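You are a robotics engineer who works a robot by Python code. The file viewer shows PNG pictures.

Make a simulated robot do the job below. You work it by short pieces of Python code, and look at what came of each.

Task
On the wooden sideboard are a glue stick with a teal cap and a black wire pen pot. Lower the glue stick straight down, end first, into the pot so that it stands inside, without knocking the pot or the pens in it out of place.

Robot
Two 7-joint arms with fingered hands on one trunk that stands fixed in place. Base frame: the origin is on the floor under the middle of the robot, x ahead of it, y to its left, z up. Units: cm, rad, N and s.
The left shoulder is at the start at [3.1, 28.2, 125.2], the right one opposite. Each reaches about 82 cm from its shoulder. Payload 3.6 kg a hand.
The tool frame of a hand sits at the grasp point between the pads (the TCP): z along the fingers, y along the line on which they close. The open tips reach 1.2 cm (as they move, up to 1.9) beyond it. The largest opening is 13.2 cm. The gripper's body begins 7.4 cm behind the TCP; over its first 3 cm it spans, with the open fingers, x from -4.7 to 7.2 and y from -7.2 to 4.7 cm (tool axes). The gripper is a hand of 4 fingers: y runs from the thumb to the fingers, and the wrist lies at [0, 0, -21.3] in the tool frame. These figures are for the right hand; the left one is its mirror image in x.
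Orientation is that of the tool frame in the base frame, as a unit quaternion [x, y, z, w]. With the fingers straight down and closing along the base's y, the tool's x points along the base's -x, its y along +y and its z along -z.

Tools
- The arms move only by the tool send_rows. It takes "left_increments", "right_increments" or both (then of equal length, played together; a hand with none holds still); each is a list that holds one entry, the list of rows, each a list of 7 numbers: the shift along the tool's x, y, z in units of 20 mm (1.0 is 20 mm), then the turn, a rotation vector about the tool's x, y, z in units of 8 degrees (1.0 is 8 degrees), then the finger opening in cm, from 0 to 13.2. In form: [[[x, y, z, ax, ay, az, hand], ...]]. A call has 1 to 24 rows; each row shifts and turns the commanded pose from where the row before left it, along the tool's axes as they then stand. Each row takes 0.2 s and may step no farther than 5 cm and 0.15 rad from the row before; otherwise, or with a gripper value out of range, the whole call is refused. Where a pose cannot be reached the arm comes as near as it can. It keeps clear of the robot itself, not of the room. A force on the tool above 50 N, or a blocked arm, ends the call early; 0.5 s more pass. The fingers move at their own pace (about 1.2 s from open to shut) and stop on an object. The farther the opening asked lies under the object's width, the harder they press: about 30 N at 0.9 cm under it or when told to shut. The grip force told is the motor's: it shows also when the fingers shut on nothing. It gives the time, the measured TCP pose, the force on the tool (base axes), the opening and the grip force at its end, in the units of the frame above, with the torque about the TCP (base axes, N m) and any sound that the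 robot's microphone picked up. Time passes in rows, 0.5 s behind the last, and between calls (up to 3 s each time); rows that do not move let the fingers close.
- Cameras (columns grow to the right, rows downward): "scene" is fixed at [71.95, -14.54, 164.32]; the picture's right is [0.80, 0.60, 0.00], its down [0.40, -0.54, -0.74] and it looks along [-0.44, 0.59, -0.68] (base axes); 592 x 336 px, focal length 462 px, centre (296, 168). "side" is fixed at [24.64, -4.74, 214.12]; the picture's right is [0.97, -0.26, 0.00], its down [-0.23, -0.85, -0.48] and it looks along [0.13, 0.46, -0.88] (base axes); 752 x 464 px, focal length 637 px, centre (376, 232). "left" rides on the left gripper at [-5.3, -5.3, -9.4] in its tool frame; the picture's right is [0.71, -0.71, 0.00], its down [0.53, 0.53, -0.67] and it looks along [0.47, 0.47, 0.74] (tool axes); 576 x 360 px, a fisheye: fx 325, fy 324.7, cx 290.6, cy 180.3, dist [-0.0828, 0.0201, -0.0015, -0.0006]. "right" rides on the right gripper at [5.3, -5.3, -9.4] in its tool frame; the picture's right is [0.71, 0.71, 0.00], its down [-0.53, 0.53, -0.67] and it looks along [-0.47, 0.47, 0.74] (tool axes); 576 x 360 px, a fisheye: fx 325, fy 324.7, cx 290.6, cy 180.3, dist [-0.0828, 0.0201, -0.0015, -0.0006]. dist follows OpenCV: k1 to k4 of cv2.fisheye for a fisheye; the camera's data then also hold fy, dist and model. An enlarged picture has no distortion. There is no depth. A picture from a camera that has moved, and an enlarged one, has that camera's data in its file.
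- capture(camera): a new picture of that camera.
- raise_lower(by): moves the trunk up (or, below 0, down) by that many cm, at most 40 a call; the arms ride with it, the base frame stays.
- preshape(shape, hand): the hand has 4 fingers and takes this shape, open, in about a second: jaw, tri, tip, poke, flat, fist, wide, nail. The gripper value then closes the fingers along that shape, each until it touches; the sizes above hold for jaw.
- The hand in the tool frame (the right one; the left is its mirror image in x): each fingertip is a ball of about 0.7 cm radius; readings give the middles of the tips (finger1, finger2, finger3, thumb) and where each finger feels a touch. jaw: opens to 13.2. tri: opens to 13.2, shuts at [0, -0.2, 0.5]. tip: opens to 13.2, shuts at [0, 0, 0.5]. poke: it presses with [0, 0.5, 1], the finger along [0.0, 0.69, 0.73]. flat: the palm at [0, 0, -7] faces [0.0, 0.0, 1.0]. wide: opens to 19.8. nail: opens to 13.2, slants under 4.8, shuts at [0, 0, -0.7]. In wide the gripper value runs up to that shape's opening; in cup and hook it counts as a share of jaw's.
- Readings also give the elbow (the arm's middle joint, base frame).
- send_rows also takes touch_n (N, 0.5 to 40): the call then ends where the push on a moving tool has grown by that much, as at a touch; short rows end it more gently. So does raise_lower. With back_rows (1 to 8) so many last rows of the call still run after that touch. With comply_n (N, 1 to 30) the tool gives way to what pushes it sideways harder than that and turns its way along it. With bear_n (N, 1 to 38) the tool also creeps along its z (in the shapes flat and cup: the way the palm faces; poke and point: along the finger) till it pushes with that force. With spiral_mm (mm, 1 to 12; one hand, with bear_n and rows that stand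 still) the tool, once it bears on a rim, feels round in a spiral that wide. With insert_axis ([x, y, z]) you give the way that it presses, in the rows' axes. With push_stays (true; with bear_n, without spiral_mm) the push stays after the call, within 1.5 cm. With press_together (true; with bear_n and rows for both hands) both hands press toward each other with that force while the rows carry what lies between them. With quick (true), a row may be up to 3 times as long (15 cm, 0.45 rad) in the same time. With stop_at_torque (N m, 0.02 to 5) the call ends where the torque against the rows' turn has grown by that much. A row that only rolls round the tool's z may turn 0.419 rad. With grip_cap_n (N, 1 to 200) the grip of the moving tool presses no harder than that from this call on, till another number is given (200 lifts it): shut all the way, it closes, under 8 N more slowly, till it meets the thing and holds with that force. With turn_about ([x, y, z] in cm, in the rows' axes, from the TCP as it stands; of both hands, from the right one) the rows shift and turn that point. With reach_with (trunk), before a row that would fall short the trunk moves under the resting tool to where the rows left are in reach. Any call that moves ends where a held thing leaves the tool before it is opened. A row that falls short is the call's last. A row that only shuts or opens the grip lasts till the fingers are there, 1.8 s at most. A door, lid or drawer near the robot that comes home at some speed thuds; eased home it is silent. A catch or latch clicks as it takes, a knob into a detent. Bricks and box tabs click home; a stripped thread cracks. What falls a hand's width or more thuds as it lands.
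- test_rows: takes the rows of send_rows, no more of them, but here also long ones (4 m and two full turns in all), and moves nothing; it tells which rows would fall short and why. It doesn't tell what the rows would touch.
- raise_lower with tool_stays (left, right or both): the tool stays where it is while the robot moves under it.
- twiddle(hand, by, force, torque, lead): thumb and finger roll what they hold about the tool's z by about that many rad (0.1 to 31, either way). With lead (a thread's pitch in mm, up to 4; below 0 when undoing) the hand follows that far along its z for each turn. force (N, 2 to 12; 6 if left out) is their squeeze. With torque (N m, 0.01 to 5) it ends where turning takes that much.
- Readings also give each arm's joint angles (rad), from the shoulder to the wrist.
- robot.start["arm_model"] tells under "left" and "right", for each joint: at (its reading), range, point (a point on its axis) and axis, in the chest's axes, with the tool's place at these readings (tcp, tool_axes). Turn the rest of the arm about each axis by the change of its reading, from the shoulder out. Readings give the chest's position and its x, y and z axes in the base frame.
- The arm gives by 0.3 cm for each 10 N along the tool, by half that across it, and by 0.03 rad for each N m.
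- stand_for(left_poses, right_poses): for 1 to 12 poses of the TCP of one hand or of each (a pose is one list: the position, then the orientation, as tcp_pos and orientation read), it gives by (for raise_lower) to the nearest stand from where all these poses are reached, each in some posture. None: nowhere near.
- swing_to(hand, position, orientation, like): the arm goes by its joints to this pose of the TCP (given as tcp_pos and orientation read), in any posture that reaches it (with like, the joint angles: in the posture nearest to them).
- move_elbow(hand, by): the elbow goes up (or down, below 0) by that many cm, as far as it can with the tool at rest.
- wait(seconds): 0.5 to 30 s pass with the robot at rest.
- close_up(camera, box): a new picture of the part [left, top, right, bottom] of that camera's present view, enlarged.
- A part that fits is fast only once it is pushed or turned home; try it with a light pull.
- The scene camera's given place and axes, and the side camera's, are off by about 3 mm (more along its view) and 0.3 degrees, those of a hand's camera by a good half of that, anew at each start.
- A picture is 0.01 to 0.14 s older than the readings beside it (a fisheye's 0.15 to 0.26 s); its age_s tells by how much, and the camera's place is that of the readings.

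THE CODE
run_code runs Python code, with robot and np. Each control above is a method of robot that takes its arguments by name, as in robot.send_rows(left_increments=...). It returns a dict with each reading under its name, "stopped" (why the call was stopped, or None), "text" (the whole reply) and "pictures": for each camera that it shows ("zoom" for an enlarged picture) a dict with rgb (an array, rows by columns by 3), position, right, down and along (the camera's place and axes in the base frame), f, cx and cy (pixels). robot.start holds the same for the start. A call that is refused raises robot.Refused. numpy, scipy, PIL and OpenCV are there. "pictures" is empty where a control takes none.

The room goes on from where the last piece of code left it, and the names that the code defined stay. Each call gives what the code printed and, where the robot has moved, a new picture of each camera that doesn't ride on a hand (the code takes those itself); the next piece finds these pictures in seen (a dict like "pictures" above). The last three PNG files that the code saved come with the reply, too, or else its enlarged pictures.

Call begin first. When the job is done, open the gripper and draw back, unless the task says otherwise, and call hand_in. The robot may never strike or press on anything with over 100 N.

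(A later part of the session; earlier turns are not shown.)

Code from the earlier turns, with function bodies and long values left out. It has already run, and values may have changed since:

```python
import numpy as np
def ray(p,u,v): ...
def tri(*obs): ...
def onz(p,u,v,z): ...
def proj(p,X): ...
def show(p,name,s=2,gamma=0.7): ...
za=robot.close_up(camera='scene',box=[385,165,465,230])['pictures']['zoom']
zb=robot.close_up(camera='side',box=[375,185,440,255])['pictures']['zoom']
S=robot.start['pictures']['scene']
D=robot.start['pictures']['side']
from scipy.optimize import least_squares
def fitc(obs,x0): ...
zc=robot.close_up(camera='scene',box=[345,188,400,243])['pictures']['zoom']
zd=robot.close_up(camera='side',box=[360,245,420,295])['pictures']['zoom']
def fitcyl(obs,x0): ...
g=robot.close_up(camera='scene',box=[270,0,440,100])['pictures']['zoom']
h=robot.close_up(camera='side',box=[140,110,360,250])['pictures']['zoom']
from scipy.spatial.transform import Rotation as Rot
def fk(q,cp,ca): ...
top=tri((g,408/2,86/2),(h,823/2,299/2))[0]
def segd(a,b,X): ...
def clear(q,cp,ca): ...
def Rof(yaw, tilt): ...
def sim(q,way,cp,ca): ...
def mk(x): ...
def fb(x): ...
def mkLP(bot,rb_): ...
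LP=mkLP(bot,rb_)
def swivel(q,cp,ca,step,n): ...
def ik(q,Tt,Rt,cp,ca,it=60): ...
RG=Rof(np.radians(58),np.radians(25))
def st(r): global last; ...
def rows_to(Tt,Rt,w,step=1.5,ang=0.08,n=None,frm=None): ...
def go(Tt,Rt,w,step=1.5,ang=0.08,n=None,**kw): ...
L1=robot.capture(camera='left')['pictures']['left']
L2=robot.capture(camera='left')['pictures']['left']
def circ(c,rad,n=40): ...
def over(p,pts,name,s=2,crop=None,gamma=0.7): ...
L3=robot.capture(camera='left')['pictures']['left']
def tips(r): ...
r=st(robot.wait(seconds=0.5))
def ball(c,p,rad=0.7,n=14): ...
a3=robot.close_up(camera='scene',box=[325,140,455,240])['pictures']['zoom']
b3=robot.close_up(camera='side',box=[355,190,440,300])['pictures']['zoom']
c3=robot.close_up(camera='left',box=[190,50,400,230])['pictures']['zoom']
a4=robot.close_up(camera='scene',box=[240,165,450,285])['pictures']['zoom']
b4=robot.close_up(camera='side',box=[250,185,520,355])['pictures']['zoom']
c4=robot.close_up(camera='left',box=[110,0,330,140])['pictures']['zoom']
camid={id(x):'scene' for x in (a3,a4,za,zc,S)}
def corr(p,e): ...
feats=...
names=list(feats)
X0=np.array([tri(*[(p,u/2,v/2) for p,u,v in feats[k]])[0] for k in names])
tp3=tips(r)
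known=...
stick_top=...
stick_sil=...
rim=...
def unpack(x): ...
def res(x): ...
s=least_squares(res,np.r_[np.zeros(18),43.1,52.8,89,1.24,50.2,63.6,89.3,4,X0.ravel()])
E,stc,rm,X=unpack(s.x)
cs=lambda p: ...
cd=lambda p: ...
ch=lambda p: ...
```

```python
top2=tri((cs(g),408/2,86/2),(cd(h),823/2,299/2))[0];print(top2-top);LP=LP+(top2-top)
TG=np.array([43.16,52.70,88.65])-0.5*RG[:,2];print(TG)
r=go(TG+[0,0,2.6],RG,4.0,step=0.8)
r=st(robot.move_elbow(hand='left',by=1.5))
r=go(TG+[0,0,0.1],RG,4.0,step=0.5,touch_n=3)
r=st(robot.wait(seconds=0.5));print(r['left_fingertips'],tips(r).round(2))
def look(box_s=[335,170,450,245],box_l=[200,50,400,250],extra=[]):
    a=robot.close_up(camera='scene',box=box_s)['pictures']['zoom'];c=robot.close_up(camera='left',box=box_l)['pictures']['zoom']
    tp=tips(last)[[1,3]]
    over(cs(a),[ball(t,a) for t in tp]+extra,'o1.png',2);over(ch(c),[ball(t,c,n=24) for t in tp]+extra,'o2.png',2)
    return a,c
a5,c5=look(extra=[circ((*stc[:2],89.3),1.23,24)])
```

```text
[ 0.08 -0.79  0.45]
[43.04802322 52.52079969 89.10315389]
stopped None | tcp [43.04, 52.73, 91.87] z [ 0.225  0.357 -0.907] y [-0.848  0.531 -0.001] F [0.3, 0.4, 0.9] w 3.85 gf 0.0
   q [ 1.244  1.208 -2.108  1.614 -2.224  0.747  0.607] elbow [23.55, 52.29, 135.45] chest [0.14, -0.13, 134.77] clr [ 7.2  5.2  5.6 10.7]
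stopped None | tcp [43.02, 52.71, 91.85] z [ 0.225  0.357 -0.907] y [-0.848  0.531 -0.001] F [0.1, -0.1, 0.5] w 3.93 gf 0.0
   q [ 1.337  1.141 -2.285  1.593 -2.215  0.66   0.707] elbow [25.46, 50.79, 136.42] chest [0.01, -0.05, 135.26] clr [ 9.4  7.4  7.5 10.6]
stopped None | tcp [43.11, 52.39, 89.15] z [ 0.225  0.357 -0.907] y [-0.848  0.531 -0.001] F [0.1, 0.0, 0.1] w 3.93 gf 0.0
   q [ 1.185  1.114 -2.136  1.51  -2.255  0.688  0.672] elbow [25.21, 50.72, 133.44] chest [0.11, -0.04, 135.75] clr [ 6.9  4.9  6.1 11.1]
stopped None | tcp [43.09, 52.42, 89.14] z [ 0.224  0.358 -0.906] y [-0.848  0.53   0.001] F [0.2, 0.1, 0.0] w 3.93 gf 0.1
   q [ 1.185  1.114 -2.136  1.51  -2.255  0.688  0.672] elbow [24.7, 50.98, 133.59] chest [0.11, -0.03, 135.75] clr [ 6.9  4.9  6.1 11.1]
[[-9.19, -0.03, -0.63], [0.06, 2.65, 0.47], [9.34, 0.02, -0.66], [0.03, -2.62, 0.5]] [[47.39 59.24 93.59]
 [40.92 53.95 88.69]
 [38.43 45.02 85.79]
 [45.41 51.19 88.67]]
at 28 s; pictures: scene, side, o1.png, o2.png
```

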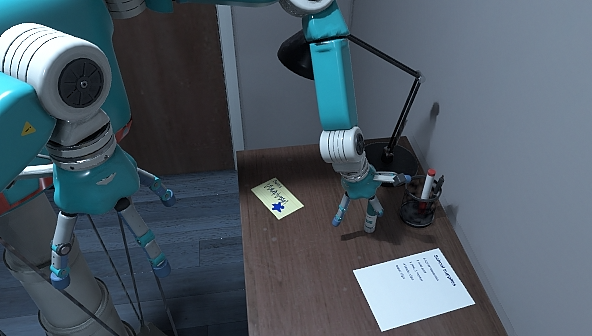

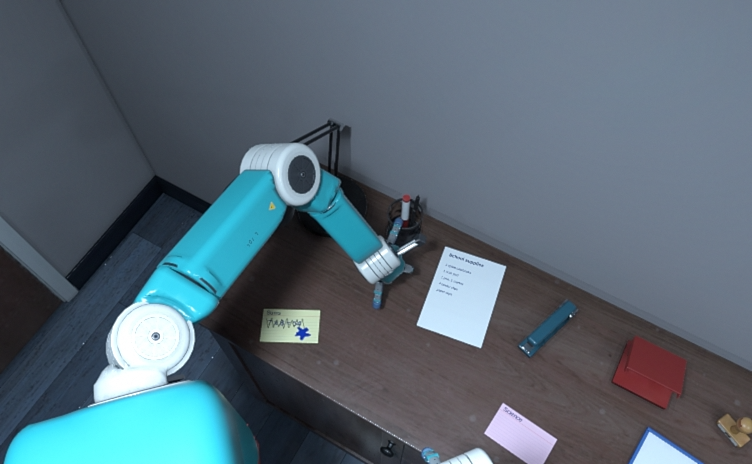

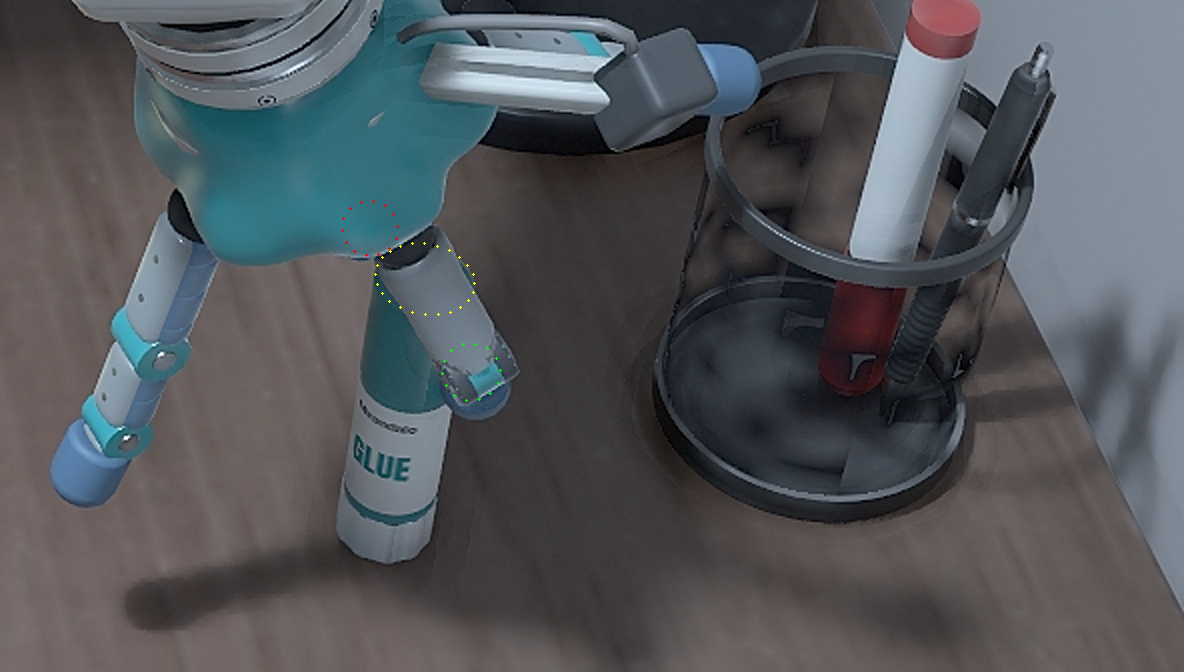

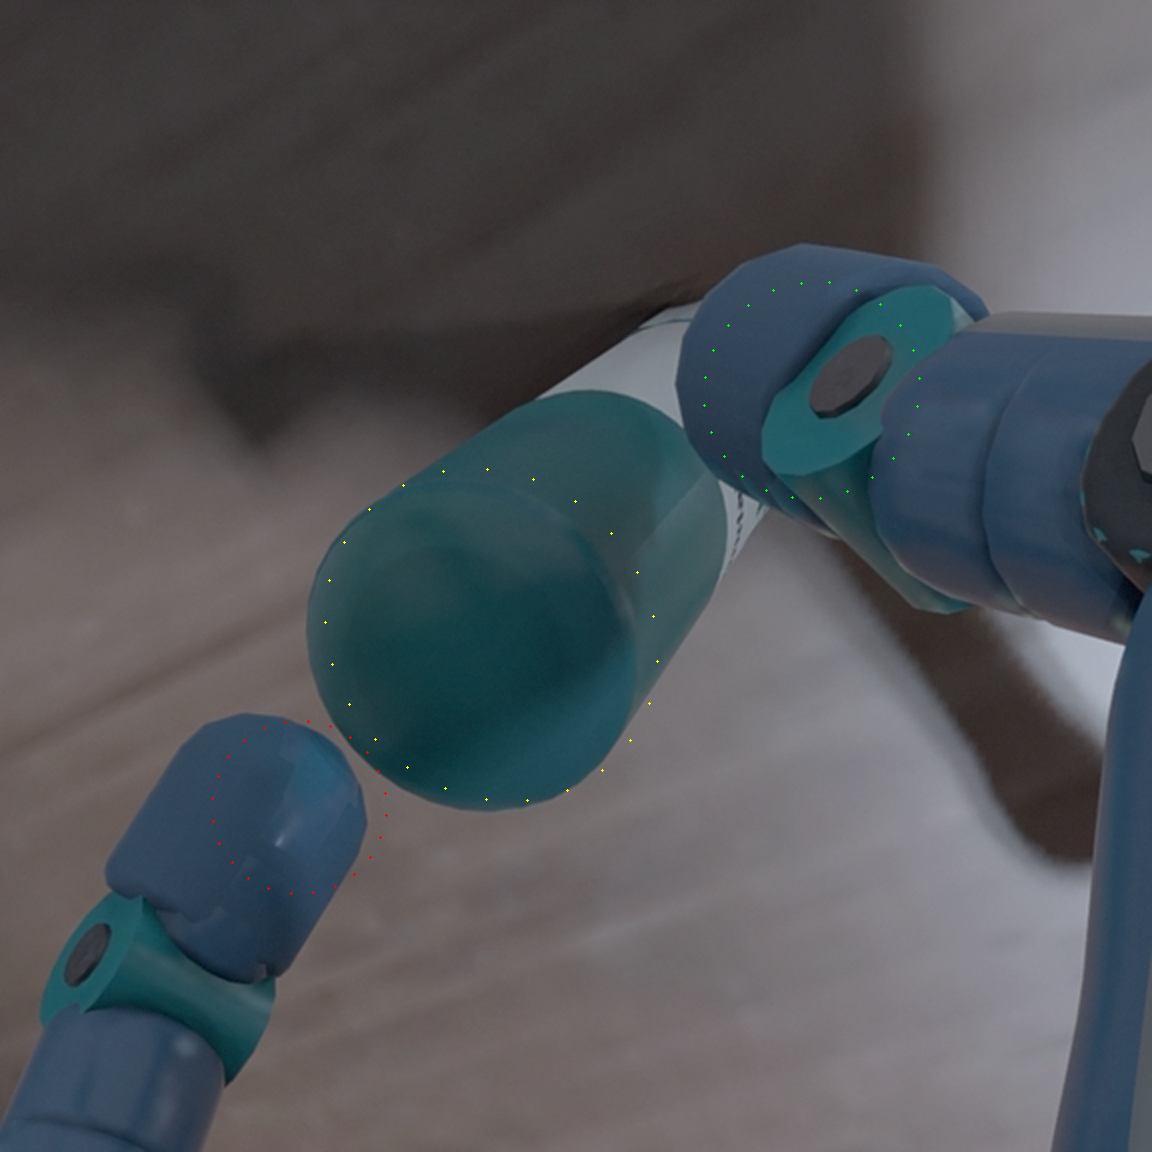

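```python
r=st(robot.send_rows(left_increments=[[[0,0.075,0,0,0,0,4.0],[0,0,0,0,0,0,4.0]]]))
r=st(robot.send_rows(left_increments=[[[0,0,0,0,0,0,0]]+[[0,0,0,0,0,0,0]]*3],grip_cap_n=6));print(r['text'])
a6,c6=look(extra=[circ((*stc[:2],89.3),1.23,24),circ((*stc[:2],79.8),1.28,24)])
```

```text
stopped None | tcp [42.97, 52.5, 89.15] z [ 0.224  0.358 -0.906] y [-0.848  0.53   0.001] F [0.6, 0.4, 0.2] w 3.93 gf 0.1
   q [ 1.183  1.117 -2.136  1.513 -2.258  0.688  0.674] elbow [24.56, 51.09, 133.36] chest [0.11, -0.03, 135.75] clr [ 6.8  4.8  6.  11. ]
stopped None | tcp [42.97, 52.49, 89.14] z [ 0.224  0.358 -0.906] y [-0.848  0.53   0.001] F [0.2, 0.5, -0.5] w 1.96 gf 6.1
   q [ 1.183  1.117 -2.136  1.513 -2.258  0.688  0.674] elbow [24.56, 51.09, 133.36] chest [0.11, -0.03, 135.75] clr [ 6.8  4.8  6.  11. ]
t: 30.8
left_tcp_pos: [42.97, 52.49, 89.14]
left_orientation: [-0.473, 0.854, 0.105, 0.189]
left_contact_force: [0.2, 0.5, -0.5]
left_mean force: [0.09, 0.16, 0.15]
left_wrist_torque: [0.0, 0.04, 0.01]
left_grip_width: 1.96
left_grip_force: 6.1
left_shape: tip
left_fingertips: [[-8.17, -0.03, 0.19], [0.05, 1.7, 0.54], [7.88, 0.03, 0.33], [-0.06, -1.61, 0.54]]
left_touch: [-, [-0.01, 1.33, 0.51], -, [0.08, -1.25, 0.43]]
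left_joint angles: [1.183, 1.117, -2.136, 1.513, -2.258, 0.688, 0.674]
left_elbow: [24.56, 51.09, 133.36]
right_tcp_pos: [35.5, 0.32, 123.0]
right_orientation: [0.0, 1.0, 0.0, 0.0]
right_contact_force: [0.7, -0.5, -0.5]
right_mean force: [-0.05, -0.08, 0.01]
right_wrist_torque: [0.04, 0.01, -0.02]
right_grip_width: 13.2
right_grip_force: 0.0
right_shape: jaw
right_fingertips: [[7.15, -0.01, 0.57], [-0.01, 7.19, 0.48], [-7.18, 0.05, 0.48], [-0.04, -7.27, 0.53]]
right_joint angles: [1.492, 0.367, -1.0, 1.77, 1.567, -1.843, 0.105]
right_elbow: [35.27, -27.59, 136.62]
left joints allow a turn about the tool's z of: [4.014, -3.316]
trunk travel left (down, up): [-63.5, 4.1]
chest position: [0.11, -0.03, 135.75]
chest axes: [[1.0, 0.0, -0.0014], [0.0, 1.0, -0.0001], [0.0014, 0.0001, 1.0]]
at 31 s; pictures: scene, side, o1.png, o2.png
```

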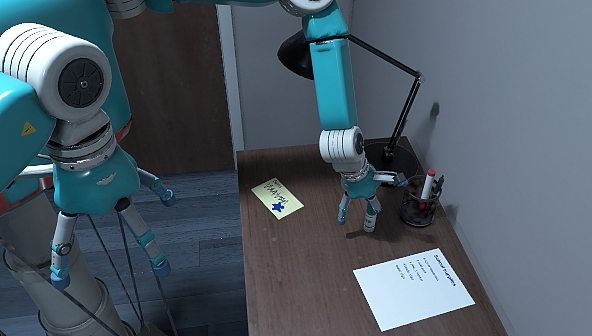

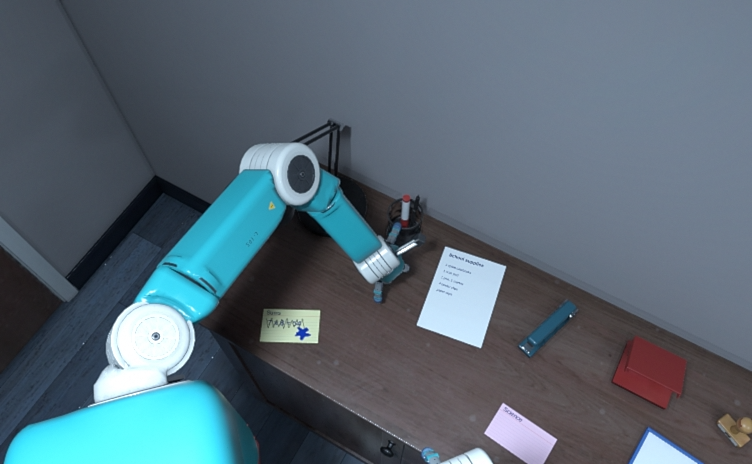

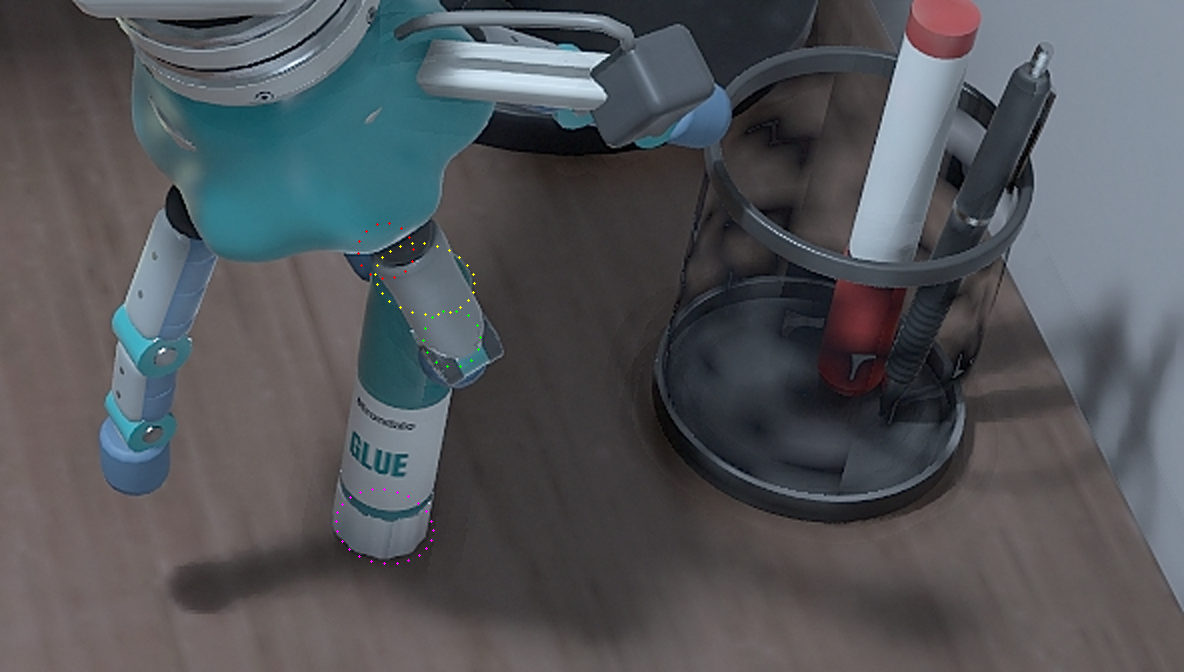

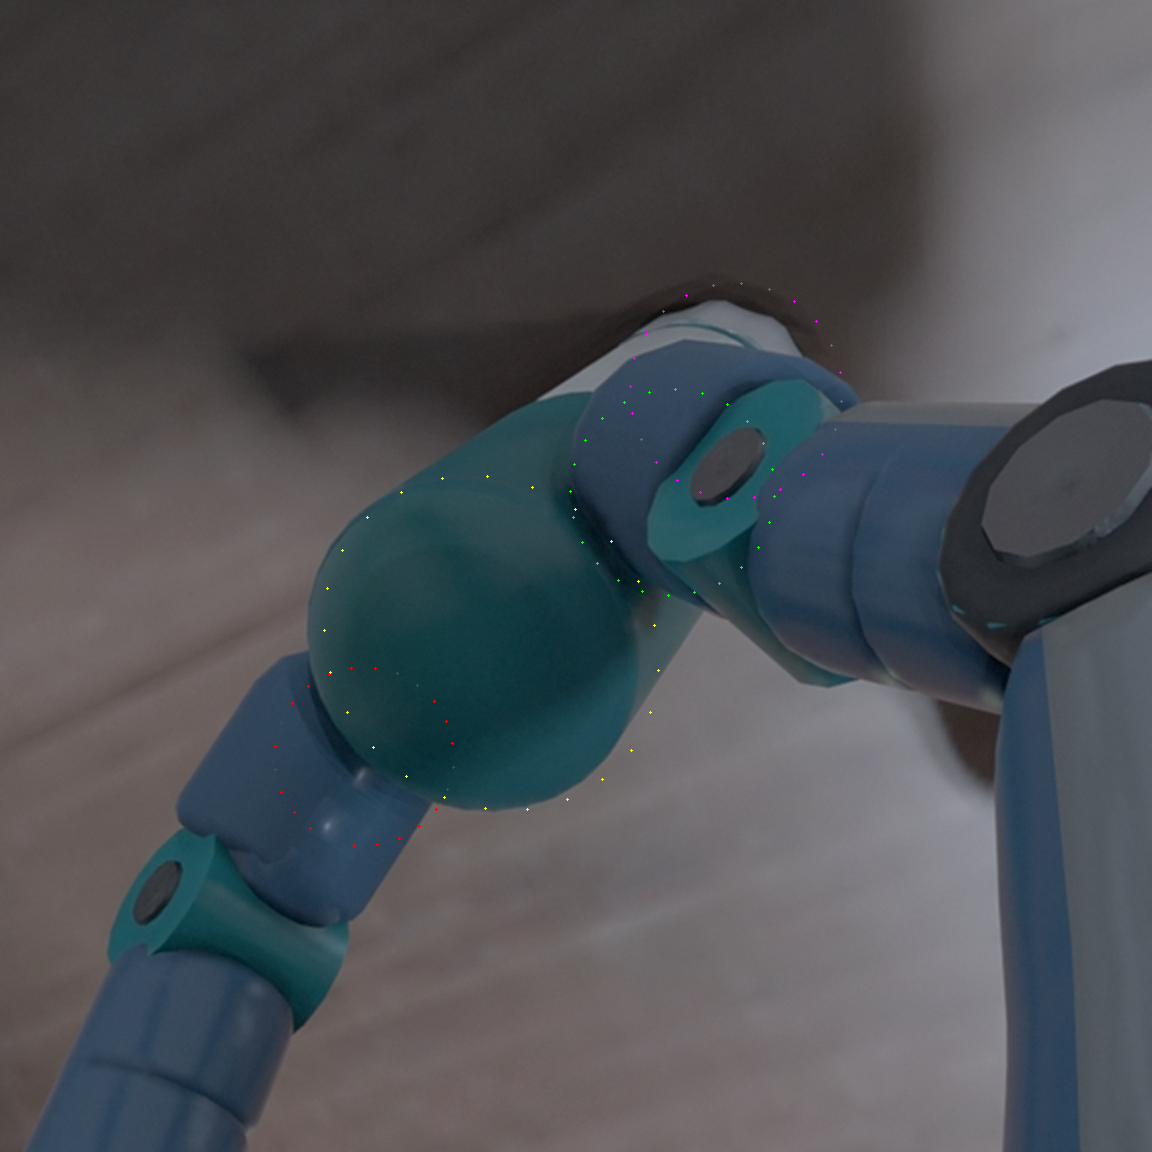

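```python
Tgrasp=np.array(last['left_tcp_pos'])
r=go(Tgrasp+[0,0,1.5],RG,0,step=0.3)
print(r['left_touch'] if 'left_touch' in r else None)
if r['left_grip_width']>1.5:
    r=go(Tgrasp+[0,0,12.5],RG,0,step=0.7)
r=st(robot.wait(seconds=0.5));print(r.get('left_touch'),r['left_fingertips'])
d_=np.array(r['left_tcp_pos'])-Tgrasp
a7,c7=look(box_s=[325,120,455,235],extra=[circ(np.r_[stc[:2],89.3]+d_,1.23,24),circ(np.r_[stc[:2],79.8]+d_,1.28,24)])
```

```text
stopped None | tcp [43.0, 52.69, 90.63] z [ 0.224  0.358 -0.906] y [-0.848  0.53   0.001] F [0.6, -0.5, -0.4] w 2.05 gf 6.3
   q [ 1.215  1.152 -2.135  1.557 -2.246  0.707  0.654] elbow [24.31, 51.38, 134.88] chest [0.11, -0.03, 135.75] clr [ 7.3  5.4  6.  10.7]
[None, [-0.01, 1.32, 0.53], None, [-0.03, -1.13, 0.5]]
stopped None | tcp [42.88, 52.21, 101.62] z [ 0.225  0.357 -0.907] y [-0.848  0.531 -0.001] F [0.2, 0.4, -0.5] w 2.01 gf 6.0
   q [ 1.445  1.393 -2.11   1.824 -2.108  0.88   0.475] elbow [20.54, 54.01, 141.84] chest [0.12, -0.03, 135.75] clr [12.4 10.5  8.3 10.5]
stopped None | tcp [42.86, 52.23, 101.61] z [ 0.225  0.357 -0.907] y [-0.848  0.531 -0.001] F [-0.8, 0.4, -1.0] w 2.01 gf 5.6
   q [ 1.445  1.393 -2.112  1.824 -2.108  0.88   0.475] elbow [20.54, 54.01, 141.84] chest [0.11, -0.03, 135.75] clr [12.4 10.5  8.2 10.4]
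[None, [-0.01, 1.16, 0.43], None, [-0.05, -1.2, 0.55]] [[-8.12, -0.07, 0.19], [0.05, 1.7, 0.54], [7.56, -0.02, 0.38], [-0.06, -1.61, 0.54]]
at 36 s; pictures: scene, side, o1.png, o2.png
```

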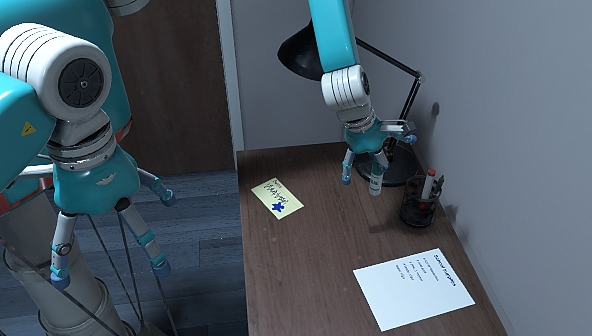

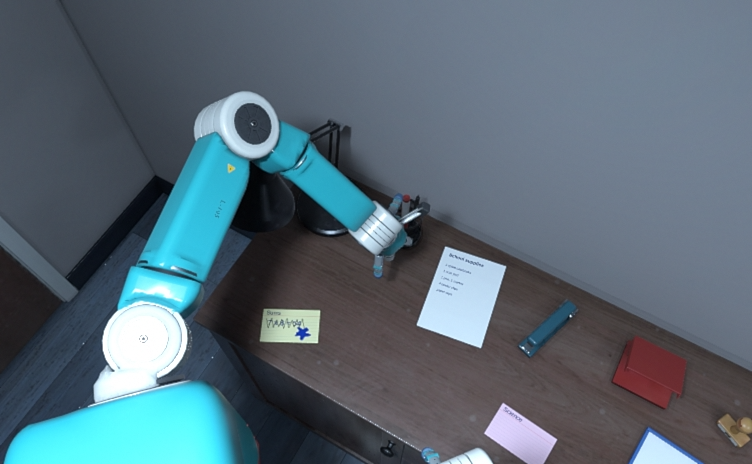

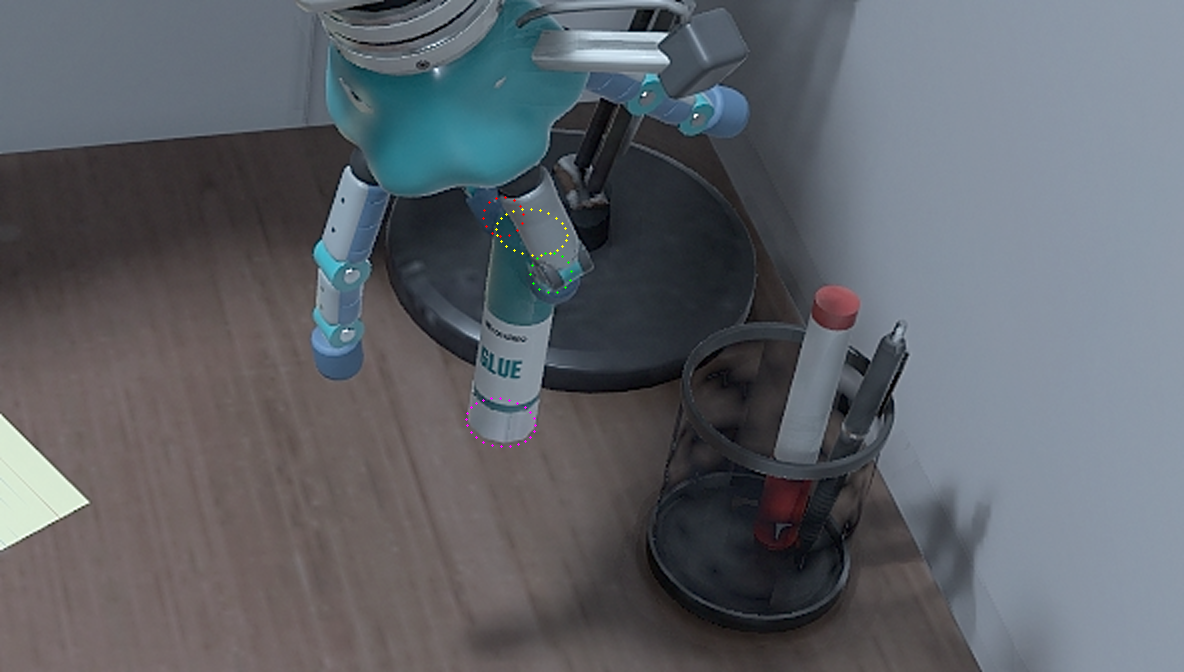

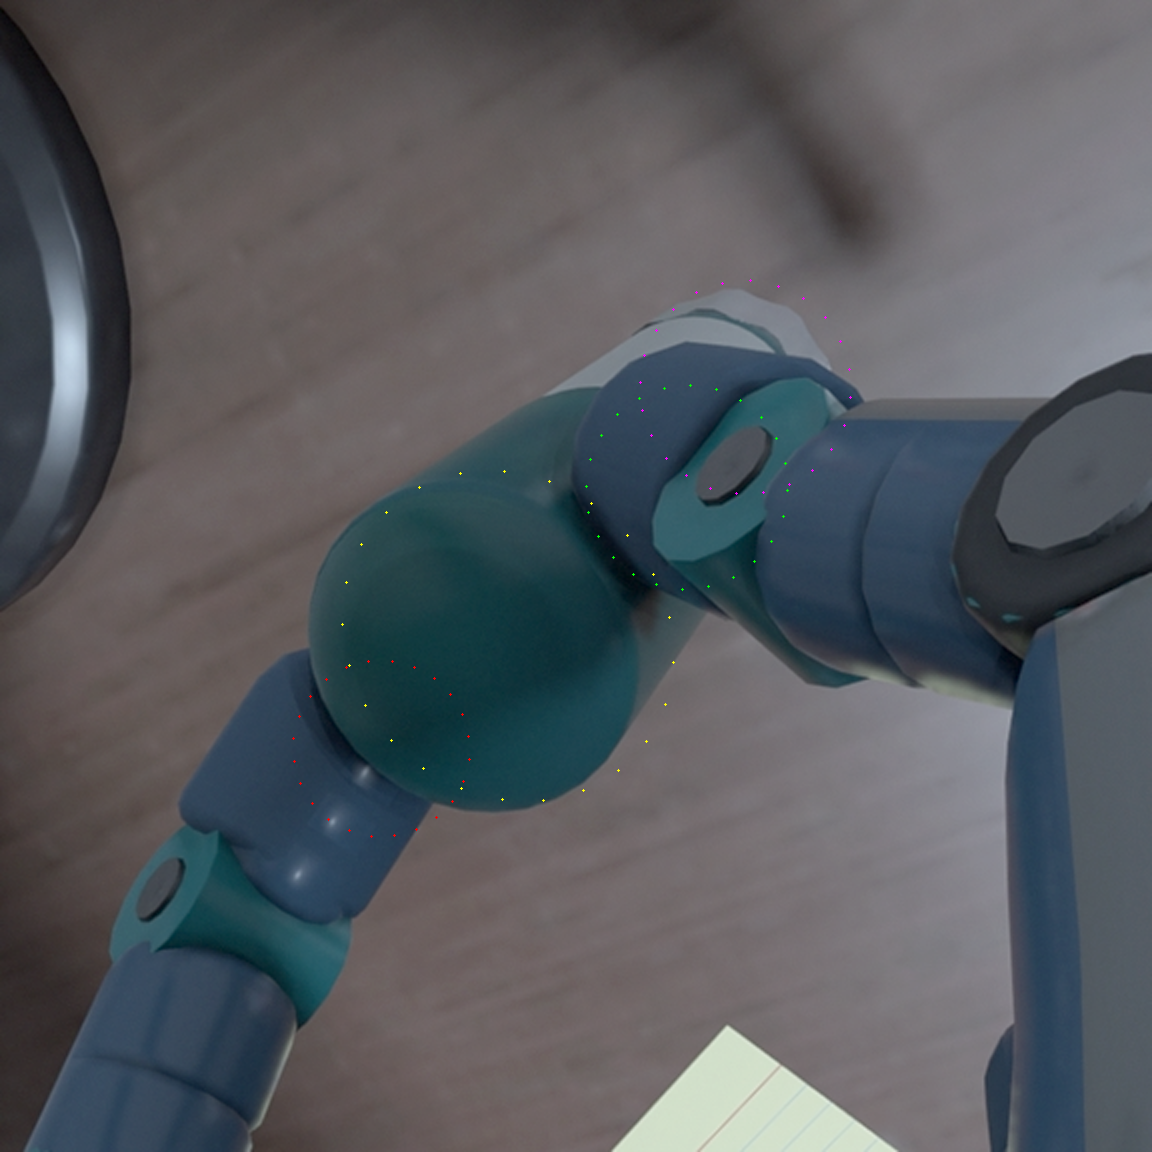

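```python
def rel(d,w=0,step=0.7,pad=0,**kw):
    d=np.array(d,float);n=int(max(1,np.ceil(np.linalg.norm(d)/step)));v=RG.T@(d/n)/2
    return st(robot.send_rows(left_increments=[[[*map(float,v),0,0,0,w]]*n+[[0,0,0,0,0,0,w]]*pad],**kw))
AIM=np.array([49.5,62.06])
r=rel([0.05,0.15,2.0])
r=rel([6.34,9.36,0],step=0.7)
r=st(robot.wait(seconds=0.5));print(r.get('left_touch'),r['left_fingertips'])
d_=np.array(r['left_tcp_pos'])-Tgrasp;print(np.r_[stc[:2],79.8]+d_)
rimc=circ(rm[:3],rm[3],48);mk_=circ((50.7,64.71,93.63),0.88,16)
a8,c8=look(box_s=[365,120,480,235],box_l=[230,20,430,220],extra=[circ(np.r_[stc[:2],79.8]+d_,1.28,24),rimc,mk_])
b8=robot.close_up(camera='side',box=[370,170,450,255])['pictures']['zoom'];over(cd(b8),[circ(np.r_[stc[:2],79.8]+d_,1.28,24),rimc,mk_],'o3.png')
```

```text
stopped None | tcp [43.0, 52.55, 103.75] z [ 0.225  0.357 -0.907] y [-0.848  0.531 -0.001] F [2.1, 0.4, -0.6] w 2.01 gf 5.6
   q [ 1.482  1.445 -2.084  1.857 -2.066  0.923  0.415] elbow [19.04, 54.68, 142.59] chest [0.14, 0.12, 135.2] clr [12.8 11.   8.4 10.4]
stopped None | tcp [49.11, 61.78, 103.65] z [ 0.228  0.361 -0.904] y [-0.849  0.529 -0.003] F [0.5, -0.3, -0.6] w 2.01 gf 6.0
   q [ 1.389  1.361 -2.026  1.377 -1.756  0.766 -0.054] elbow [20.73, 53.66, 140.46] chest [0.17, 0.12, 135.2] clr [10.8  8.9  7.8 12.8]
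stopped None | tcp [49.1, 61.74, 103.65] z [ 0.228  0.361 -0.904] y [-0.849  0.529 -0.003] F [-0.1, -0.5, 0.3] w 2.05 gf 6.5
   q [ 1.389  1.361 -2.026  1.379 -1.758  0.766 -0.051] elbow [20.73, 53.66, 140.46] chest [0.16, 0.12, 135.2] clr [10.9  8.9  7.8 12.8]
[None, [-0.02, 1.18, 0.49], None, [-0.01, -1.33, 0.48]] [[-8.24, -0.01, 0.09], [-0.01, 1.58, 0.49], [7.56, -0.02, 0.38], [0.0, -1.6, 0.49]]
[49.29466508 61.94527284 94.31      ]
at 42 s; pictures: scene, side, o1.png, o2.png, o3.png
```

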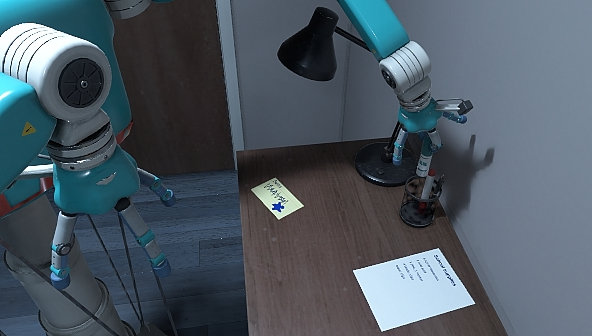

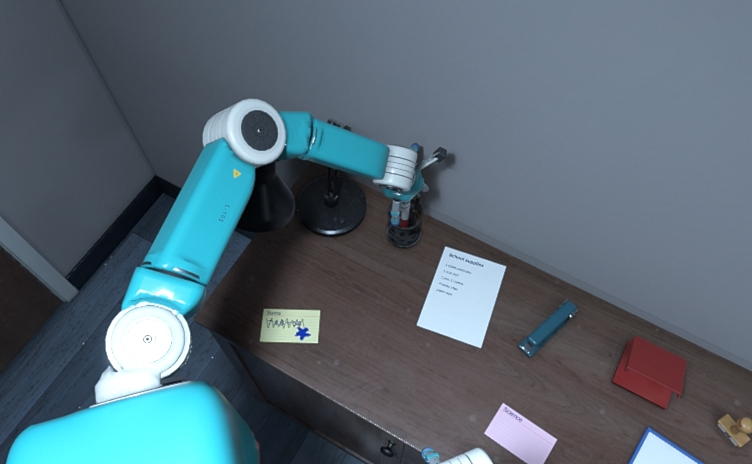

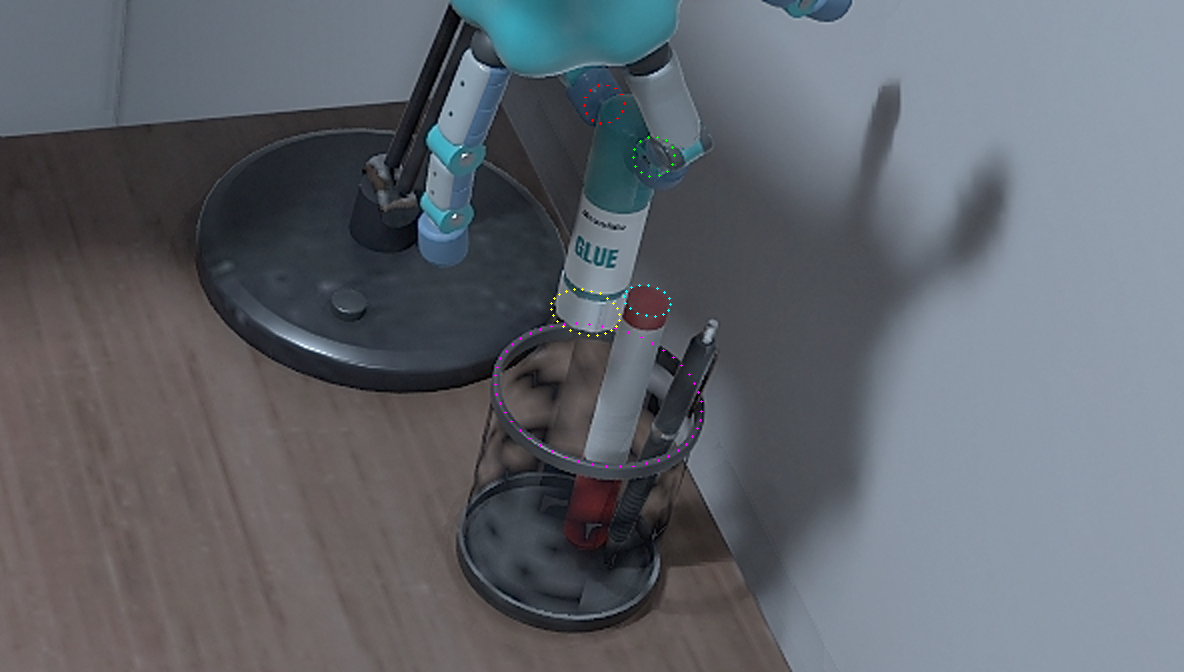

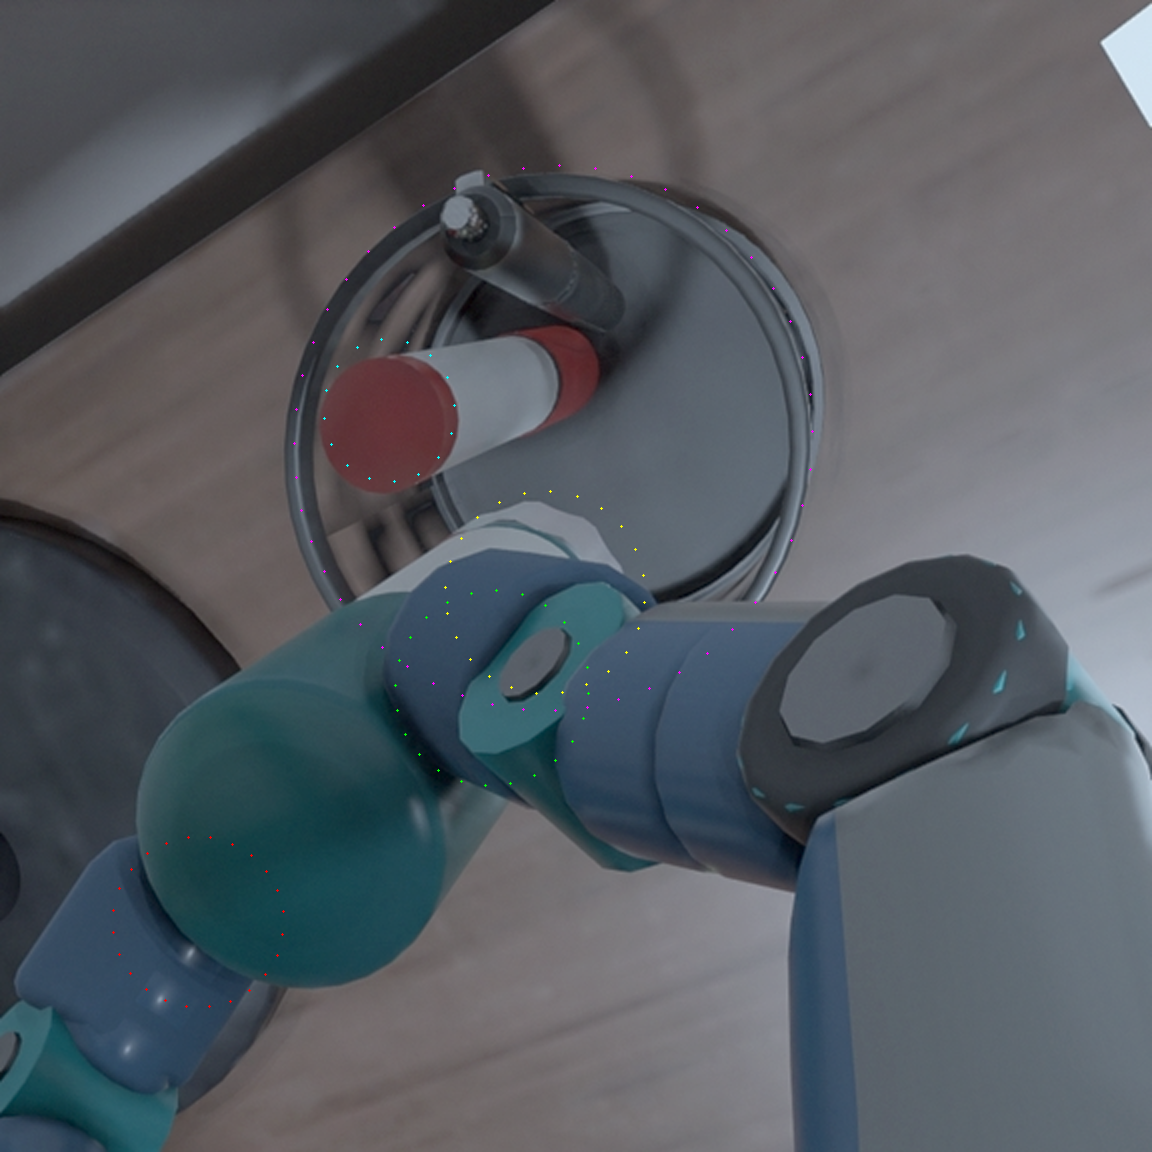

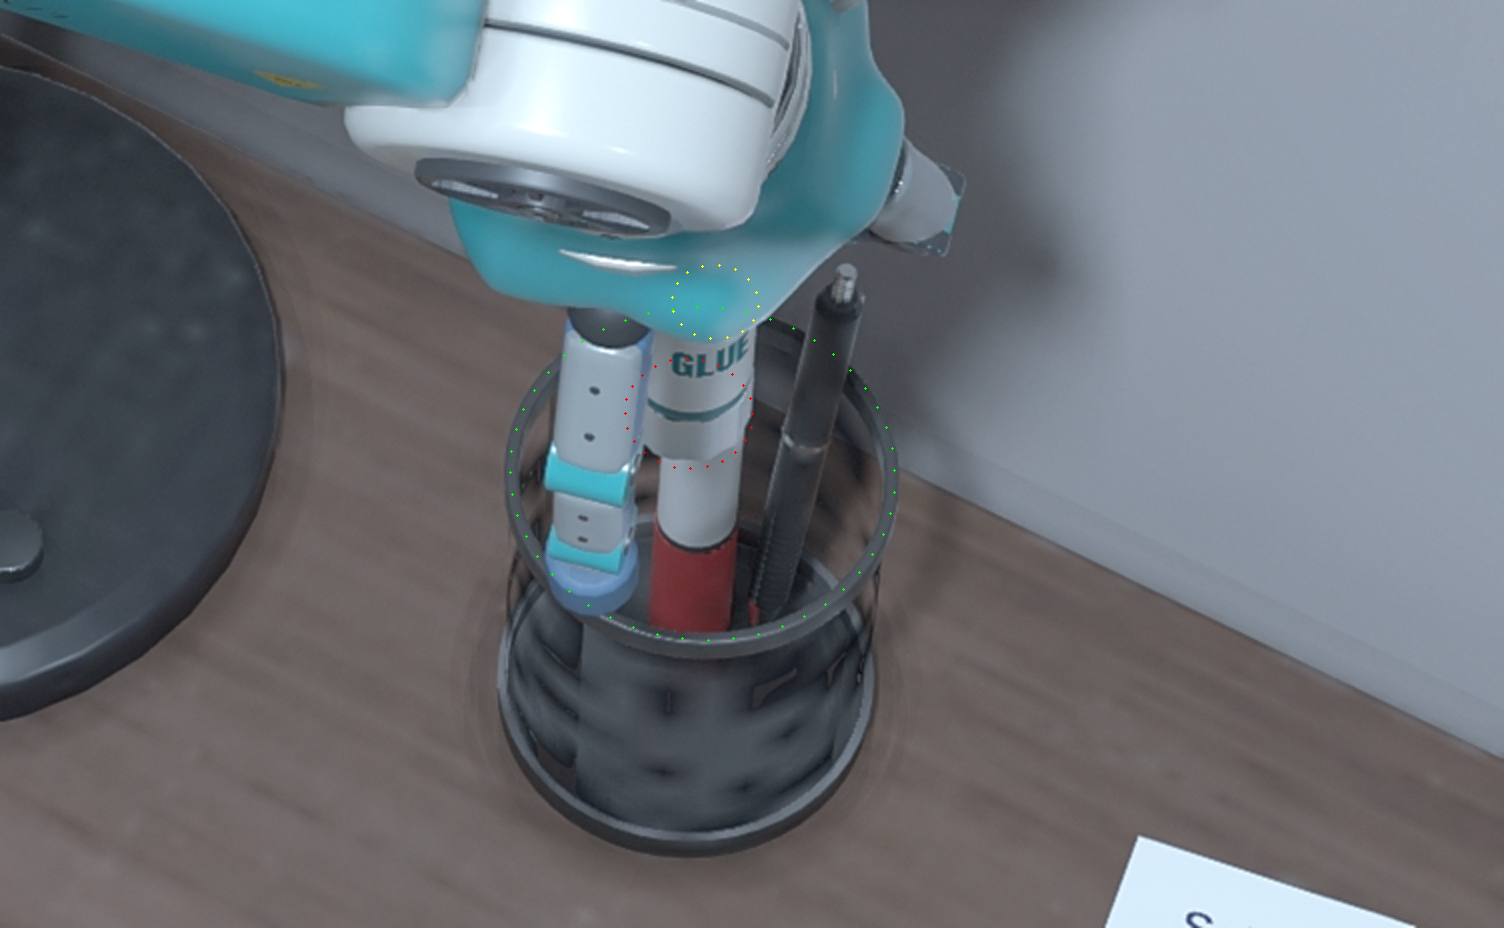

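```python
T7=np.array([42.86,52.23,101.61])
for nm,u,v in (('PIP',648,96),('DIP',697,120)):
    o,d=ray(cs(a7),u/2,v/2);y=RG[:,1];X_=o+d*((T7-0.8*y-o)@y)/(d@y);w=X_-T7
    print(nm,'along u',round(w@np.array([.53,.848,0]),2),'up',round(w[2],2))
r=rel([0.1,0,-3.5],step=0.6,touch_n=3)
if not r['stopped']: r=rel([0,0,-4.0],step=0.4,touch_n=3)
if not r['stopped'] and clear(np.array(r['left_joint angles']),np.array(r['chest position']),r['chest axes']).min()>4: r=rel([0,0,-3.5],step=0.4,touch_n=3)
r=st(robot.wait(seconds=0.5));print(r.get('left_touch'),r['left_fingertips'])
d_=np.array(r['left_tcp_pos'])-Tgrasp;print(np.r_[stc[:2],79.8]+d_)
a9,c9=look(box_s=[380,140,470,232],box_l=[170,20,420,270],extra=[circ(np.r_[stc[:2],79.8]+d_,1.28,24),rimc,mk_])
b9=robot.close_up(camera='side',box=[370,170,450,255])['pictures']['zoom'];over(cd(b9),[circ(np.r_[stc[:2],79.8]+d_,1.28,24),rimc,mk_],'o3.png')
```

```text
PIP along u 3.55 up 5.86
DIP along u 5.77 up 4.16
stopped None | tcp [49.25, 61.79, 100.23] z [ 0.228  0.361 -0.904] y [-0.849  0.529 -0.003] F [-0.4, 0.8, -0.3] w 2.05 gf 5.8
   q [ 1.335  1.288 -2.065  1.309 -1.754  0.689 -0.017] elbow [22.37, 53.22, 138.55] chest [0.17, 0.12, 135.16] clr [ 9.4  7.4  6.7 12.7]
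stopped None | tcp [49.28, 62.0, 96.27] z [ 0.228  0.361 -0.904] y [-0.849  0.529 -0.003] F [0.5, -0.2, -0.2] w 2.05 gf 6.2
   q [ 1.243  1.21  -2.056  1.216 -1.765  0.627  0.009] elbow [23.24, 52.18, 136.09] chest [0.15, 0.11, 135.16] clr [ 7.5  5.4  5.4 12.3]
stopped None | tcp [49.15, 61.92, 92.6] z [ 0.228  0.361 -0.904] y [-0.849  0.529 -0.003] F [-0.2, 0.0, -0.3] w 2.05 gf 5.7
   q [ 1.162  1.133 -2.042  1.115 -1.754  0.576  0.005] elbow [24.25, 51.24, 133.15] chest [0.16, 0.12, 135.16] clr [ 6.   3.9  4.7 12.3]
stopped None | tcp [49.16, 61.89, 92.61] z [ 0.228  0.361 -0.904] y [-0.849  0.529 -0.003] F [0.4, -0.3, -1.3] w 2.05 gf 6.2
   q [ 1.162  1.133 -2.042  1.115 -1.756  0.576  0.007] elbow [24.21, 51.17, 133.06] chest [0.16, 0.12, 135.16] clr [ 6.   4.   4.7 12.2]
[None, [0.02, 1.22, 0.48], None, [0.0, -1.37, 0.51]] [[-8.33, -0.02, 0.14], [-0.01, 1.58, 0.49], [7.56, -0.02, 0.38], [0.0, -1.6, 0.49]]
[49.35466508 62.09527284 83.27      ]
at 49 s; pictures: scene, side, o1.png, o2.png, o3.png
```

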